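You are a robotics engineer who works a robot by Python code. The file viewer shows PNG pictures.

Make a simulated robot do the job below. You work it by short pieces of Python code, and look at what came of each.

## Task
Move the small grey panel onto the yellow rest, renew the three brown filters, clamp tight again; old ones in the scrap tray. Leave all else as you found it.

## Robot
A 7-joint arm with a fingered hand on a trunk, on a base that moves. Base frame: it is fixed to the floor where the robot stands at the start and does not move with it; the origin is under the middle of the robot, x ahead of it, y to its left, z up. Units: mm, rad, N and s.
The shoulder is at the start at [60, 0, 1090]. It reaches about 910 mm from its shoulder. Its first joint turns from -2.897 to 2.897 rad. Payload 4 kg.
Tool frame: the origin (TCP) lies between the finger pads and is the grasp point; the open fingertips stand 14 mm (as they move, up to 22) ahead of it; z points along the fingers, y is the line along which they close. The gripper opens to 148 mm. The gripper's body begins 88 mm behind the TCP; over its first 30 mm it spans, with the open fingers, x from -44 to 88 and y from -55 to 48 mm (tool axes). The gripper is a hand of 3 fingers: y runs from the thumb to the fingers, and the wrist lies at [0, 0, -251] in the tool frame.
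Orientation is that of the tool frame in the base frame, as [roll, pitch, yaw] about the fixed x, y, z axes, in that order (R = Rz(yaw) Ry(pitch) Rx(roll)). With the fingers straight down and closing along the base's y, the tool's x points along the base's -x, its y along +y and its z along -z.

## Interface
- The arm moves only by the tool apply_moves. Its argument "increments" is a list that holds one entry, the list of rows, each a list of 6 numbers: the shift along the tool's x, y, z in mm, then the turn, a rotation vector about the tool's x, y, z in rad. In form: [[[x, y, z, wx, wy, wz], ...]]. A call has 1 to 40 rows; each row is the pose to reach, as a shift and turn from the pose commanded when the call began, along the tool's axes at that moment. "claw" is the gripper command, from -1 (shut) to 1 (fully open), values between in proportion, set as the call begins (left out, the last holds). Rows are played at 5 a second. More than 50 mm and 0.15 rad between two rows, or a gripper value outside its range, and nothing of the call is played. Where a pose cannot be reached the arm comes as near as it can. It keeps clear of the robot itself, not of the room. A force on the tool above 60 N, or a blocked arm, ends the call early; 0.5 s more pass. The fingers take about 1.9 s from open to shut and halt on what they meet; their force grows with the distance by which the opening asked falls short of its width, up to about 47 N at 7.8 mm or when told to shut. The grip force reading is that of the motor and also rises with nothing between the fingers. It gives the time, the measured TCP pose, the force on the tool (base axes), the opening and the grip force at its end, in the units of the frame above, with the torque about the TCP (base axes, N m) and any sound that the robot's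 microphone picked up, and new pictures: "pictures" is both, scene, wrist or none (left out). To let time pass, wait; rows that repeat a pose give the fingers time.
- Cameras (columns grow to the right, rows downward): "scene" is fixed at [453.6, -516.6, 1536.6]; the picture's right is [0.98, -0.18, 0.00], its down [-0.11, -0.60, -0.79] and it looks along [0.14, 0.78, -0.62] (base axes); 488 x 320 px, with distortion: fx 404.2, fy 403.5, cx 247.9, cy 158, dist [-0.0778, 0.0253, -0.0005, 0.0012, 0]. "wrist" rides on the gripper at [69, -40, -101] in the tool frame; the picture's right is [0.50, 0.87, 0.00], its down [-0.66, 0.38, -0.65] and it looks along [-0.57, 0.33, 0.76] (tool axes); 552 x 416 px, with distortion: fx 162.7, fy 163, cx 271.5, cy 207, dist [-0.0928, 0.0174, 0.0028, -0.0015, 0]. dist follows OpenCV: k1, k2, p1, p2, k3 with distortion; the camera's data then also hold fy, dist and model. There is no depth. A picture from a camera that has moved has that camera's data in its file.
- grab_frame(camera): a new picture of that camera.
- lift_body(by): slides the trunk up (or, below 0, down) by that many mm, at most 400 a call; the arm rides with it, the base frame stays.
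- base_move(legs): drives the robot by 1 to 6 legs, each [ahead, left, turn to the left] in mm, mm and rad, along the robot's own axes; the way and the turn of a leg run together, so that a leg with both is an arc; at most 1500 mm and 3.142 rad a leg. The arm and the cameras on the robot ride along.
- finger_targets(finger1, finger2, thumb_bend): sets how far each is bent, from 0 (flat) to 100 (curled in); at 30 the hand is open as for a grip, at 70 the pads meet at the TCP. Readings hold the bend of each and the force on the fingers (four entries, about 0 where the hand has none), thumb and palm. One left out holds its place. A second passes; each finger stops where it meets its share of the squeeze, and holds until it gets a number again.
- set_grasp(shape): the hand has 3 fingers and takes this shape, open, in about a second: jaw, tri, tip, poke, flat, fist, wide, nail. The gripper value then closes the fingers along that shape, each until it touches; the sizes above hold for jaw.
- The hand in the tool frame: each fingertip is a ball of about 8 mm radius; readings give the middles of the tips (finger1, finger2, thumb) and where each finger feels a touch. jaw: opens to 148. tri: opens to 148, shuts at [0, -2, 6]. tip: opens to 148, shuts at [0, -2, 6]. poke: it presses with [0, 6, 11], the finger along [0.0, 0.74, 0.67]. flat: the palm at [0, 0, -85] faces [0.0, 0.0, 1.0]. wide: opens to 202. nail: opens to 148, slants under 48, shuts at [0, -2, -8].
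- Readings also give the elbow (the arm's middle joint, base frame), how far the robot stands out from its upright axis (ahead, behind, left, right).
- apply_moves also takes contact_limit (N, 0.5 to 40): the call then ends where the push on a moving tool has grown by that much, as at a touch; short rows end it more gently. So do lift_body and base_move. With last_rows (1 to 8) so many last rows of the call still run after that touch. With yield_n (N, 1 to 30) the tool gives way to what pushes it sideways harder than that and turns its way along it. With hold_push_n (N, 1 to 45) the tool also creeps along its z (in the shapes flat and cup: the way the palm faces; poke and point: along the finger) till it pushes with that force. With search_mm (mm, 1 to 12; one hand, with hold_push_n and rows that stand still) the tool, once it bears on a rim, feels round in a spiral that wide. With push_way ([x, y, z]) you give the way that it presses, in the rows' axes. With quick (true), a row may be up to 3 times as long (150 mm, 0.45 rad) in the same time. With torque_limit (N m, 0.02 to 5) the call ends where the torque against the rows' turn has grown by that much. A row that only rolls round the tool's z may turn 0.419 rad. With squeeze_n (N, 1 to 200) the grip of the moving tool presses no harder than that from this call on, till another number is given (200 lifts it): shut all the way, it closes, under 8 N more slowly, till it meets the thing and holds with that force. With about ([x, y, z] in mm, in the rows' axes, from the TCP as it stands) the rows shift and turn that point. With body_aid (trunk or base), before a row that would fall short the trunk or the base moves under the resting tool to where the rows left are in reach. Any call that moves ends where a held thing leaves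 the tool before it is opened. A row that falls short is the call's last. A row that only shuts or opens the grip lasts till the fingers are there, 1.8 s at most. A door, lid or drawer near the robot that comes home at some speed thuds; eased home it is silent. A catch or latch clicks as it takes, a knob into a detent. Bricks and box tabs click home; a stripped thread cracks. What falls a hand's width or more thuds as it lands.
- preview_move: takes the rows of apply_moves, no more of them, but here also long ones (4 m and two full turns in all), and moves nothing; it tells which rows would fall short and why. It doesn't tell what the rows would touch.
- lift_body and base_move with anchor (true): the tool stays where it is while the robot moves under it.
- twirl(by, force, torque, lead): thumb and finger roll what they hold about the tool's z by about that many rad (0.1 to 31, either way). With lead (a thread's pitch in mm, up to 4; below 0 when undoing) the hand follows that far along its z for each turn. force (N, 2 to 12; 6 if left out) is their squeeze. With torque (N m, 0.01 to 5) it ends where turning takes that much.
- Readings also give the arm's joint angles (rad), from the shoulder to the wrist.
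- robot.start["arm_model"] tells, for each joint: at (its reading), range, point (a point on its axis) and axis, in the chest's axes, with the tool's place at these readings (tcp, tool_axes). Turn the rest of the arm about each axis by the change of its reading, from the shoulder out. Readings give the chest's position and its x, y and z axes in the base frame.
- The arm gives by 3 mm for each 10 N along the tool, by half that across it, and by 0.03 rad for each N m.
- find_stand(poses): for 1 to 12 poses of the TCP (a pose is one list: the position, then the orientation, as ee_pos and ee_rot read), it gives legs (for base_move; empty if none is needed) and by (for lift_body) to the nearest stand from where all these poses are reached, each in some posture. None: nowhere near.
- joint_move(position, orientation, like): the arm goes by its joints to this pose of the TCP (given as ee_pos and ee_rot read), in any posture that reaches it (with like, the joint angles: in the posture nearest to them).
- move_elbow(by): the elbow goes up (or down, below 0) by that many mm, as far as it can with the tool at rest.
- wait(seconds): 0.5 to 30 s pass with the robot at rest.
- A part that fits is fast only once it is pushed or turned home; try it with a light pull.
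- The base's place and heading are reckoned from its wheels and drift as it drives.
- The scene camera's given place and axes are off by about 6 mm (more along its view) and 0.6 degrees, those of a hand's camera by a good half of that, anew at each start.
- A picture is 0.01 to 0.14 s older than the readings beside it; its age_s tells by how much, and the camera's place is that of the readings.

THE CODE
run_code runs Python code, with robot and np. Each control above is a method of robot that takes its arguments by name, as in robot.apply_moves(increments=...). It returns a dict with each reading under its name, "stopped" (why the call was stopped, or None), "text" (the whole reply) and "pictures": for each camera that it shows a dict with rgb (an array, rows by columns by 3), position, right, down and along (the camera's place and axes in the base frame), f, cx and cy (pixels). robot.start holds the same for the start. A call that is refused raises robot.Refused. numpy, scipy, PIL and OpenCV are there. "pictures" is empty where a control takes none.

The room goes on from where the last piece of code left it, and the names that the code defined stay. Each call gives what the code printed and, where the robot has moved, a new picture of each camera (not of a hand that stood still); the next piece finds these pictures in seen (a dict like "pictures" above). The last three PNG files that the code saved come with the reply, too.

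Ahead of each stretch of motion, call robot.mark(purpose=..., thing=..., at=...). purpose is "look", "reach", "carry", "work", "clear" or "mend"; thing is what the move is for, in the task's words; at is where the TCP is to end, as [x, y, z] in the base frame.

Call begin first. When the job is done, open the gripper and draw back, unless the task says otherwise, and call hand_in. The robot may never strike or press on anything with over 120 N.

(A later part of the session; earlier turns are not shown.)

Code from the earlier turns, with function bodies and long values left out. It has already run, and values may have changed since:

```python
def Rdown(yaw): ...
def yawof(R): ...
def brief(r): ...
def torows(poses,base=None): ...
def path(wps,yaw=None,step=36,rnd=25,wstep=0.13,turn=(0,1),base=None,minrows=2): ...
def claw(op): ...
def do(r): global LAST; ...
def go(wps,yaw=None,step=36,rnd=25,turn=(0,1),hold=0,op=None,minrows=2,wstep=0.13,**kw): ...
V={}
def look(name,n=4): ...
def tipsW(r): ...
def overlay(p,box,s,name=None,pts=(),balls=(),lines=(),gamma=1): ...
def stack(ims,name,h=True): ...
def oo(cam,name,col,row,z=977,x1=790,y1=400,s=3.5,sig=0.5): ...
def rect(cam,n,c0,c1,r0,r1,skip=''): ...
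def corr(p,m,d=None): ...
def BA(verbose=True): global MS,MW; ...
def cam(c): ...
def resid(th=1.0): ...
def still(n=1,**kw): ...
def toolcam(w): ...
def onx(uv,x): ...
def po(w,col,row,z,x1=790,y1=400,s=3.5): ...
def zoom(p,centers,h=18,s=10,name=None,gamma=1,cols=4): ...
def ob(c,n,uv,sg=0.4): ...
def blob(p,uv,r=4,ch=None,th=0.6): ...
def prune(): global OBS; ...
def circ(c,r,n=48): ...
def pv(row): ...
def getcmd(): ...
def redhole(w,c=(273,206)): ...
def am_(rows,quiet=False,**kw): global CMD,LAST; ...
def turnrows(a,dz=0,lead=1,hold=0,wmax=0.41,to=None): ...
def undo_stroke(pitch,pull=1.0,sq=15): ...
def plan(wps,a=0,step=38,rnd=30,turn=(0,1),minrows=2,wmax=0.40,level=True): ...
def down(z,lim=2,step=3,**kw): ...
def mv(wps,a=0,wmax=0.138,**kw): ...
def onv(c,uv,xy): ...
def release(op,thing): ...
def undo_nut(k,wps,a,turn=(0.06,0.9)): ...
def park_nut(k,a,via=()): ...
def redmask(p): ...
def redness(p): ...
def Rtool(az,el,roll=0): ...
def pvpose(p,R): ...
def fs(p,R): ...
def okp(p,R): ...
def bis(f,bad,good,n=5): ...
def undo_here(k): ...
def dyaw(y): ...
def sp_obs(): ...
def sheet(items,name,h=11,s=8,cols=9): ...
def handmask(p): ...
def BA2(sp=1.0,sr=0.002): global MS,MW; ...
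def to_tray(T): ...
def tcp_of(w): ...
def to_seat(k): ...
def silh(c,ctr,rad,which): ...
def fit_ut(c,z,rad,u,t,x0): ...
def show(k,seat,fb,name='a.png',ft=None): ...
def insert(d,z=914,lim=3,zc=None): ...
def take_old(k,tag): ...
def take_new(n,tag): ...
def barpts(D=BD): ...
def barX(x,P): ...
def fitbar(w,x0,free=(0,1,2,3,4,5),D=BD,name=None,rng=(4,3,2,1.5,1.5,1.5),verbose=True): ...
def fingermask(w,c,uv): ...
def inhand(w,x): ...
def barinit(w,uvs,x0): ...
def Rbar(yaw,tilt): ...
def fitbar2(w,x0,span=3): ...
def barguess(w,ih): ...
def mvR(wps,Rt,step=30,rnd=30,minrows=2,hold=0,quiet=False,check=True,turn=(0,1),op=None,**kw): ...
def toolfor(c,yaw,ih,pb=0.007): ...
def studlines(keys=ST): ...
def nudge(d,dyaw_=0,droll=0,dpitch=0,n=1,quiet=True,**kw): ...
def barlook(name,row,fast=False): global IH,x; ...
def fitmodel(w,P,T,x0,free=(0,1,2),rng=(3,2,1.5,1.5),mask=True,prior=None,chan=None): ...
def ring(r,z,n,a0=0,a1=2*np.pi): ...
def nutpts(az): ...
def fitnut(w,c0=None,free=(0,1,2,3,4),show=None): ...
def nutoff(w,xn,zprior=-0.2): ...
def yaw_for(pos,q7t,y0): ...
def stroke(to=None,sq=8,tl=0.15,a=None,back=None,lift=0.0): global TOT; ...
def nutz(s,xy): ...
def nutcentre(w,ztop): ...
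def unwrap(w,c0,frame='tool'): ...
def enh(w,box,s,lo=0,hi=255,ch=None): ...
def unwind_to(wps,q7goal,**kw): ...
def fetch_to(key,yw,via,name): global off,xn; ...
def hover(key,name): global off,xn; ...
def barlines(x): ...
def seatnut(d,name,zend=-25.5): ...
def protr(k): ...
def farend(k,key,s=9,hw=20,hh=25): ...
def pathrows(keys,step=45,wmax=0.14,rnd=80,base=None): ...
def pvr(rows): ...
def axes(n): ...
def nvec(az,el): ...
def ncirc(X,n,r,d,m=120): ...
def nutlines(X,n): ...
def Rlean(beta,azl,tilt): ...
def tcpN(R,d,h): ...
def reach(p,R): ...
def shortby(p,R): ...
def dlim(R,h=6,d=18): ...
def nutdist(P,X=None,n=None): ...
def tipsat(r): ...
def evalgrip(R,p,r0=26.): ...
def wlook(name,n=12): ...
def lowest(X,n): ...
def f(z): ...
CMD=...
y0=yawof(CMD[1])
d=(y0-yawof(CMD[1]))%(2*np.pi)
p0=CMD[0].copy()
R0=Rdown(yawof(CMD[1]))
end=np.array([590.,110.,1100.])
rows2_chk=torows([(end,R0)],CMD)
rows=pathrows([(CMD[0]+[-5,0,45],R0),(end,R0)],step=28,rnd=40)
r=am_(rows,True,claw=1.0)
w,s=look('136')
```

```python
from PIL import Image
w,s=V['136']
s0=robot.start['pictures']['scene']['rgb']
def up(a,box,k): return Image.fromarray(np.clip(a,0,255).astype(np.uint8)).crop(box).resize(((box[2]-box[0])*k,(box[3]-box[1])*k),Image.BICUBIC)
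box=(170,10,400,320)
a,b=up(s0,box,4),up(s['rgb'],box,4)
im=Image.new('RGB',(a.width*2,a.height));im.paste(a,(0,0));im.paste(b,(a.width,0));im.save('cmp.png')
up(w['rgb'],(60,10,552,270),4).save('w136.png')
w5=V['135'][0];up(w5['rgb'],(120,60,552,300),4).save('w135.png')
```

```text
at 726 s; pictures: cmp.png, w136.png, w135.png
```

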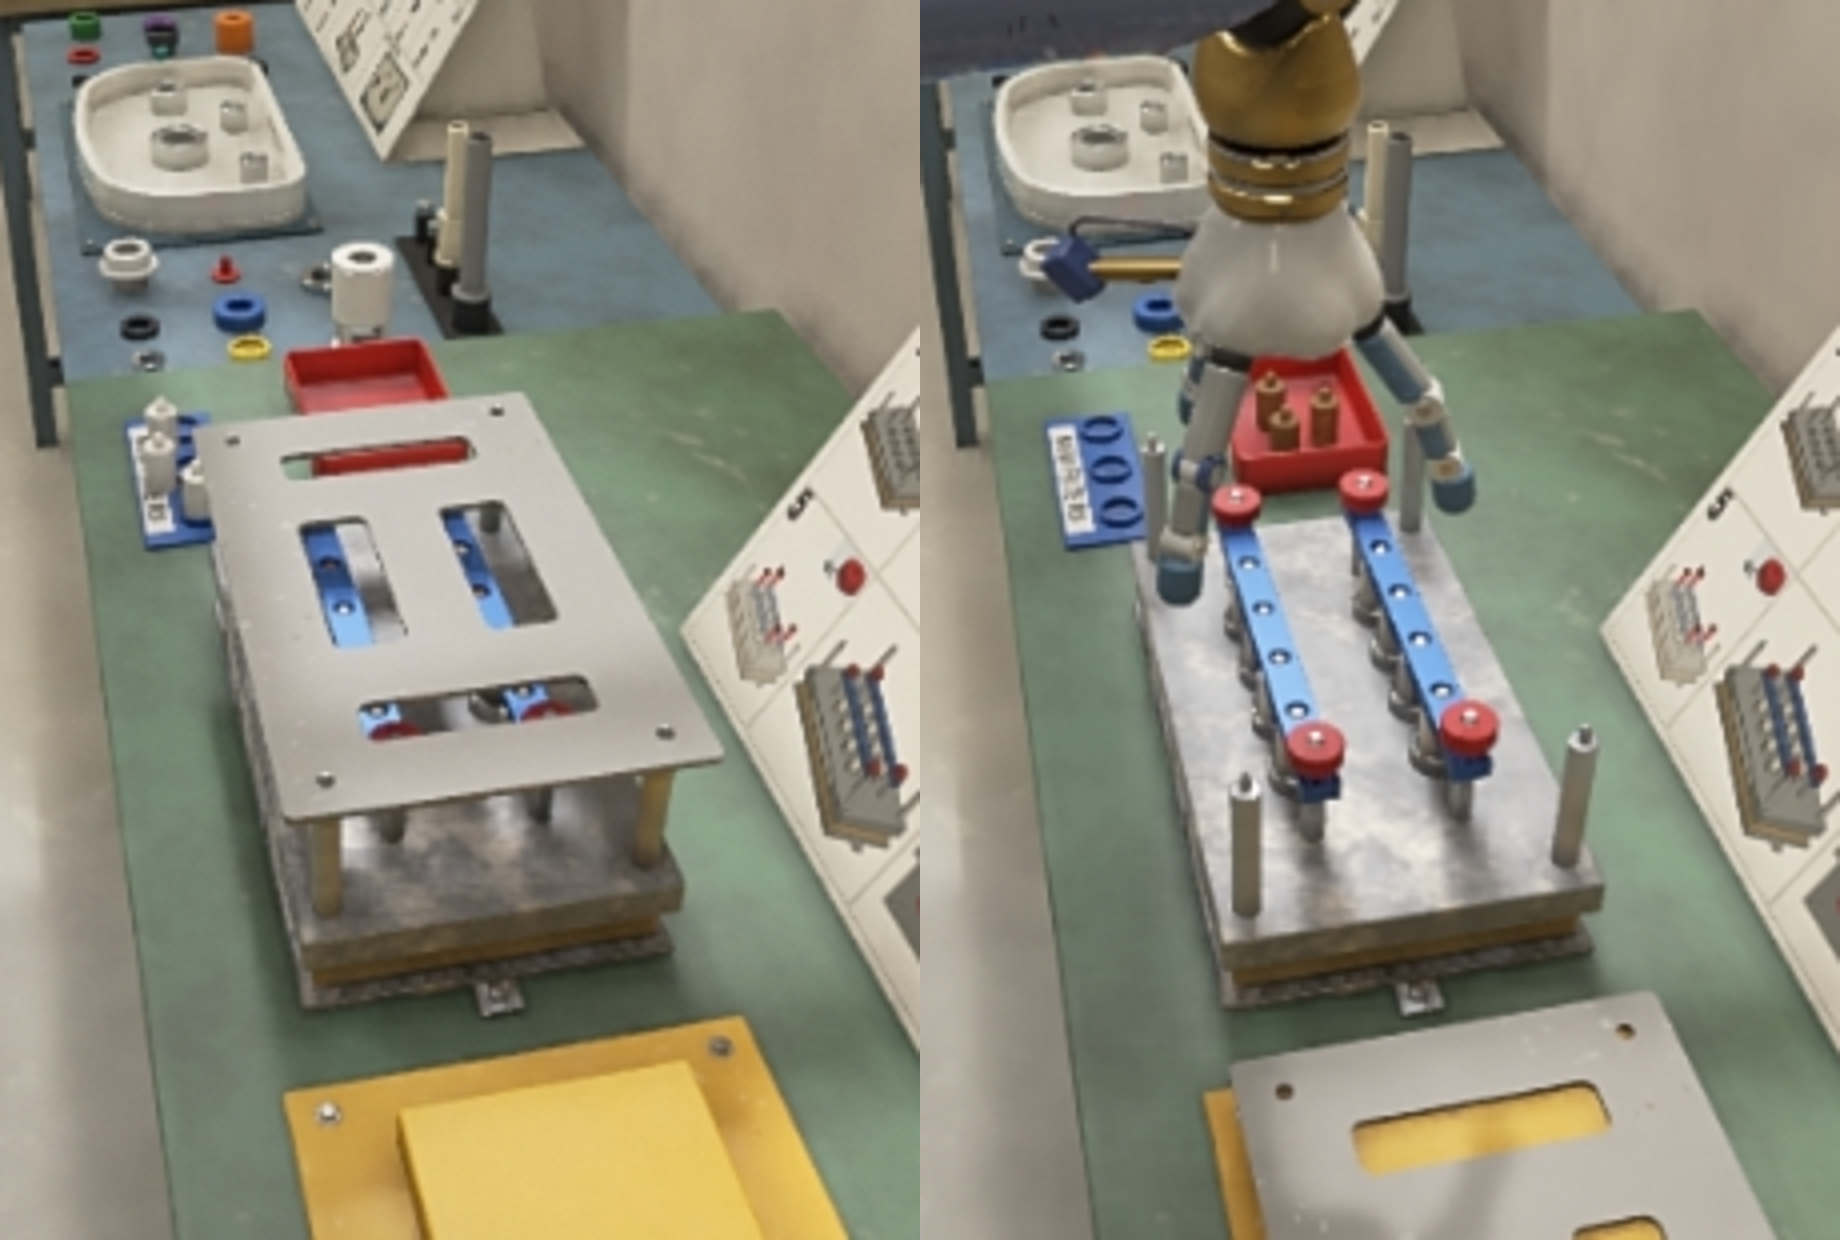

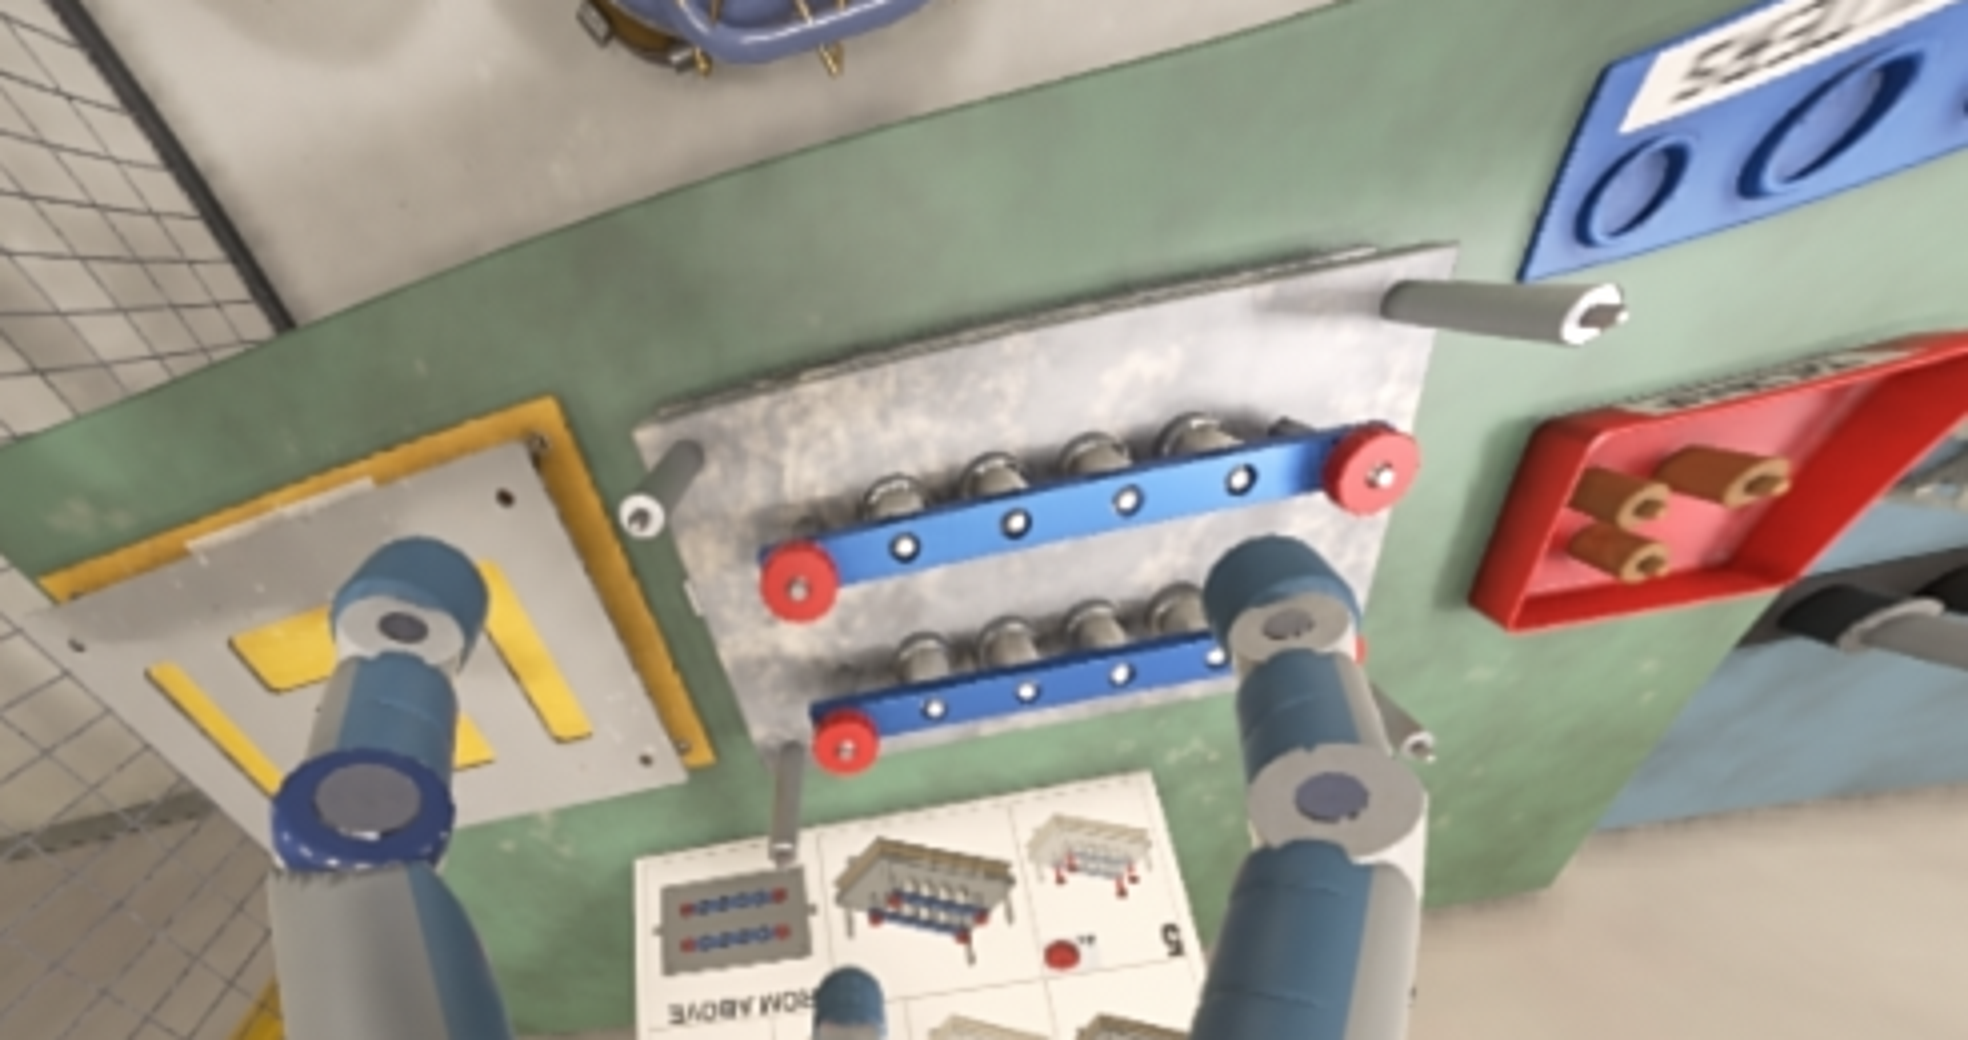

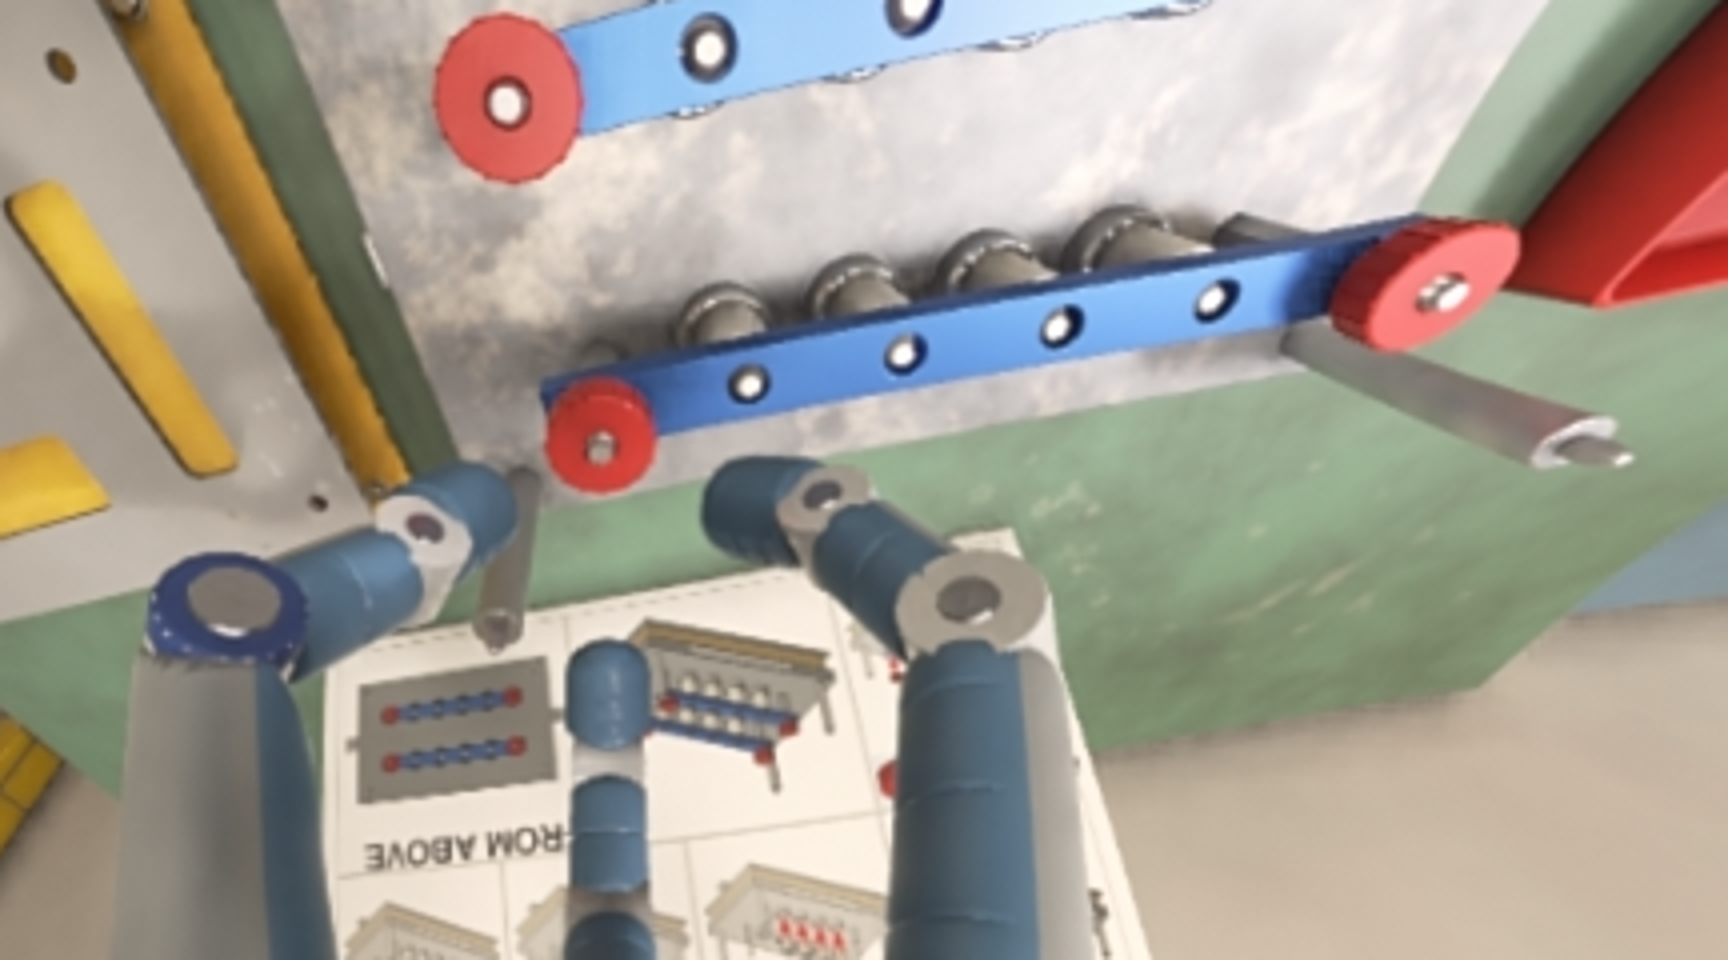

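Request:
hand_in()

```text
Handed in.
```

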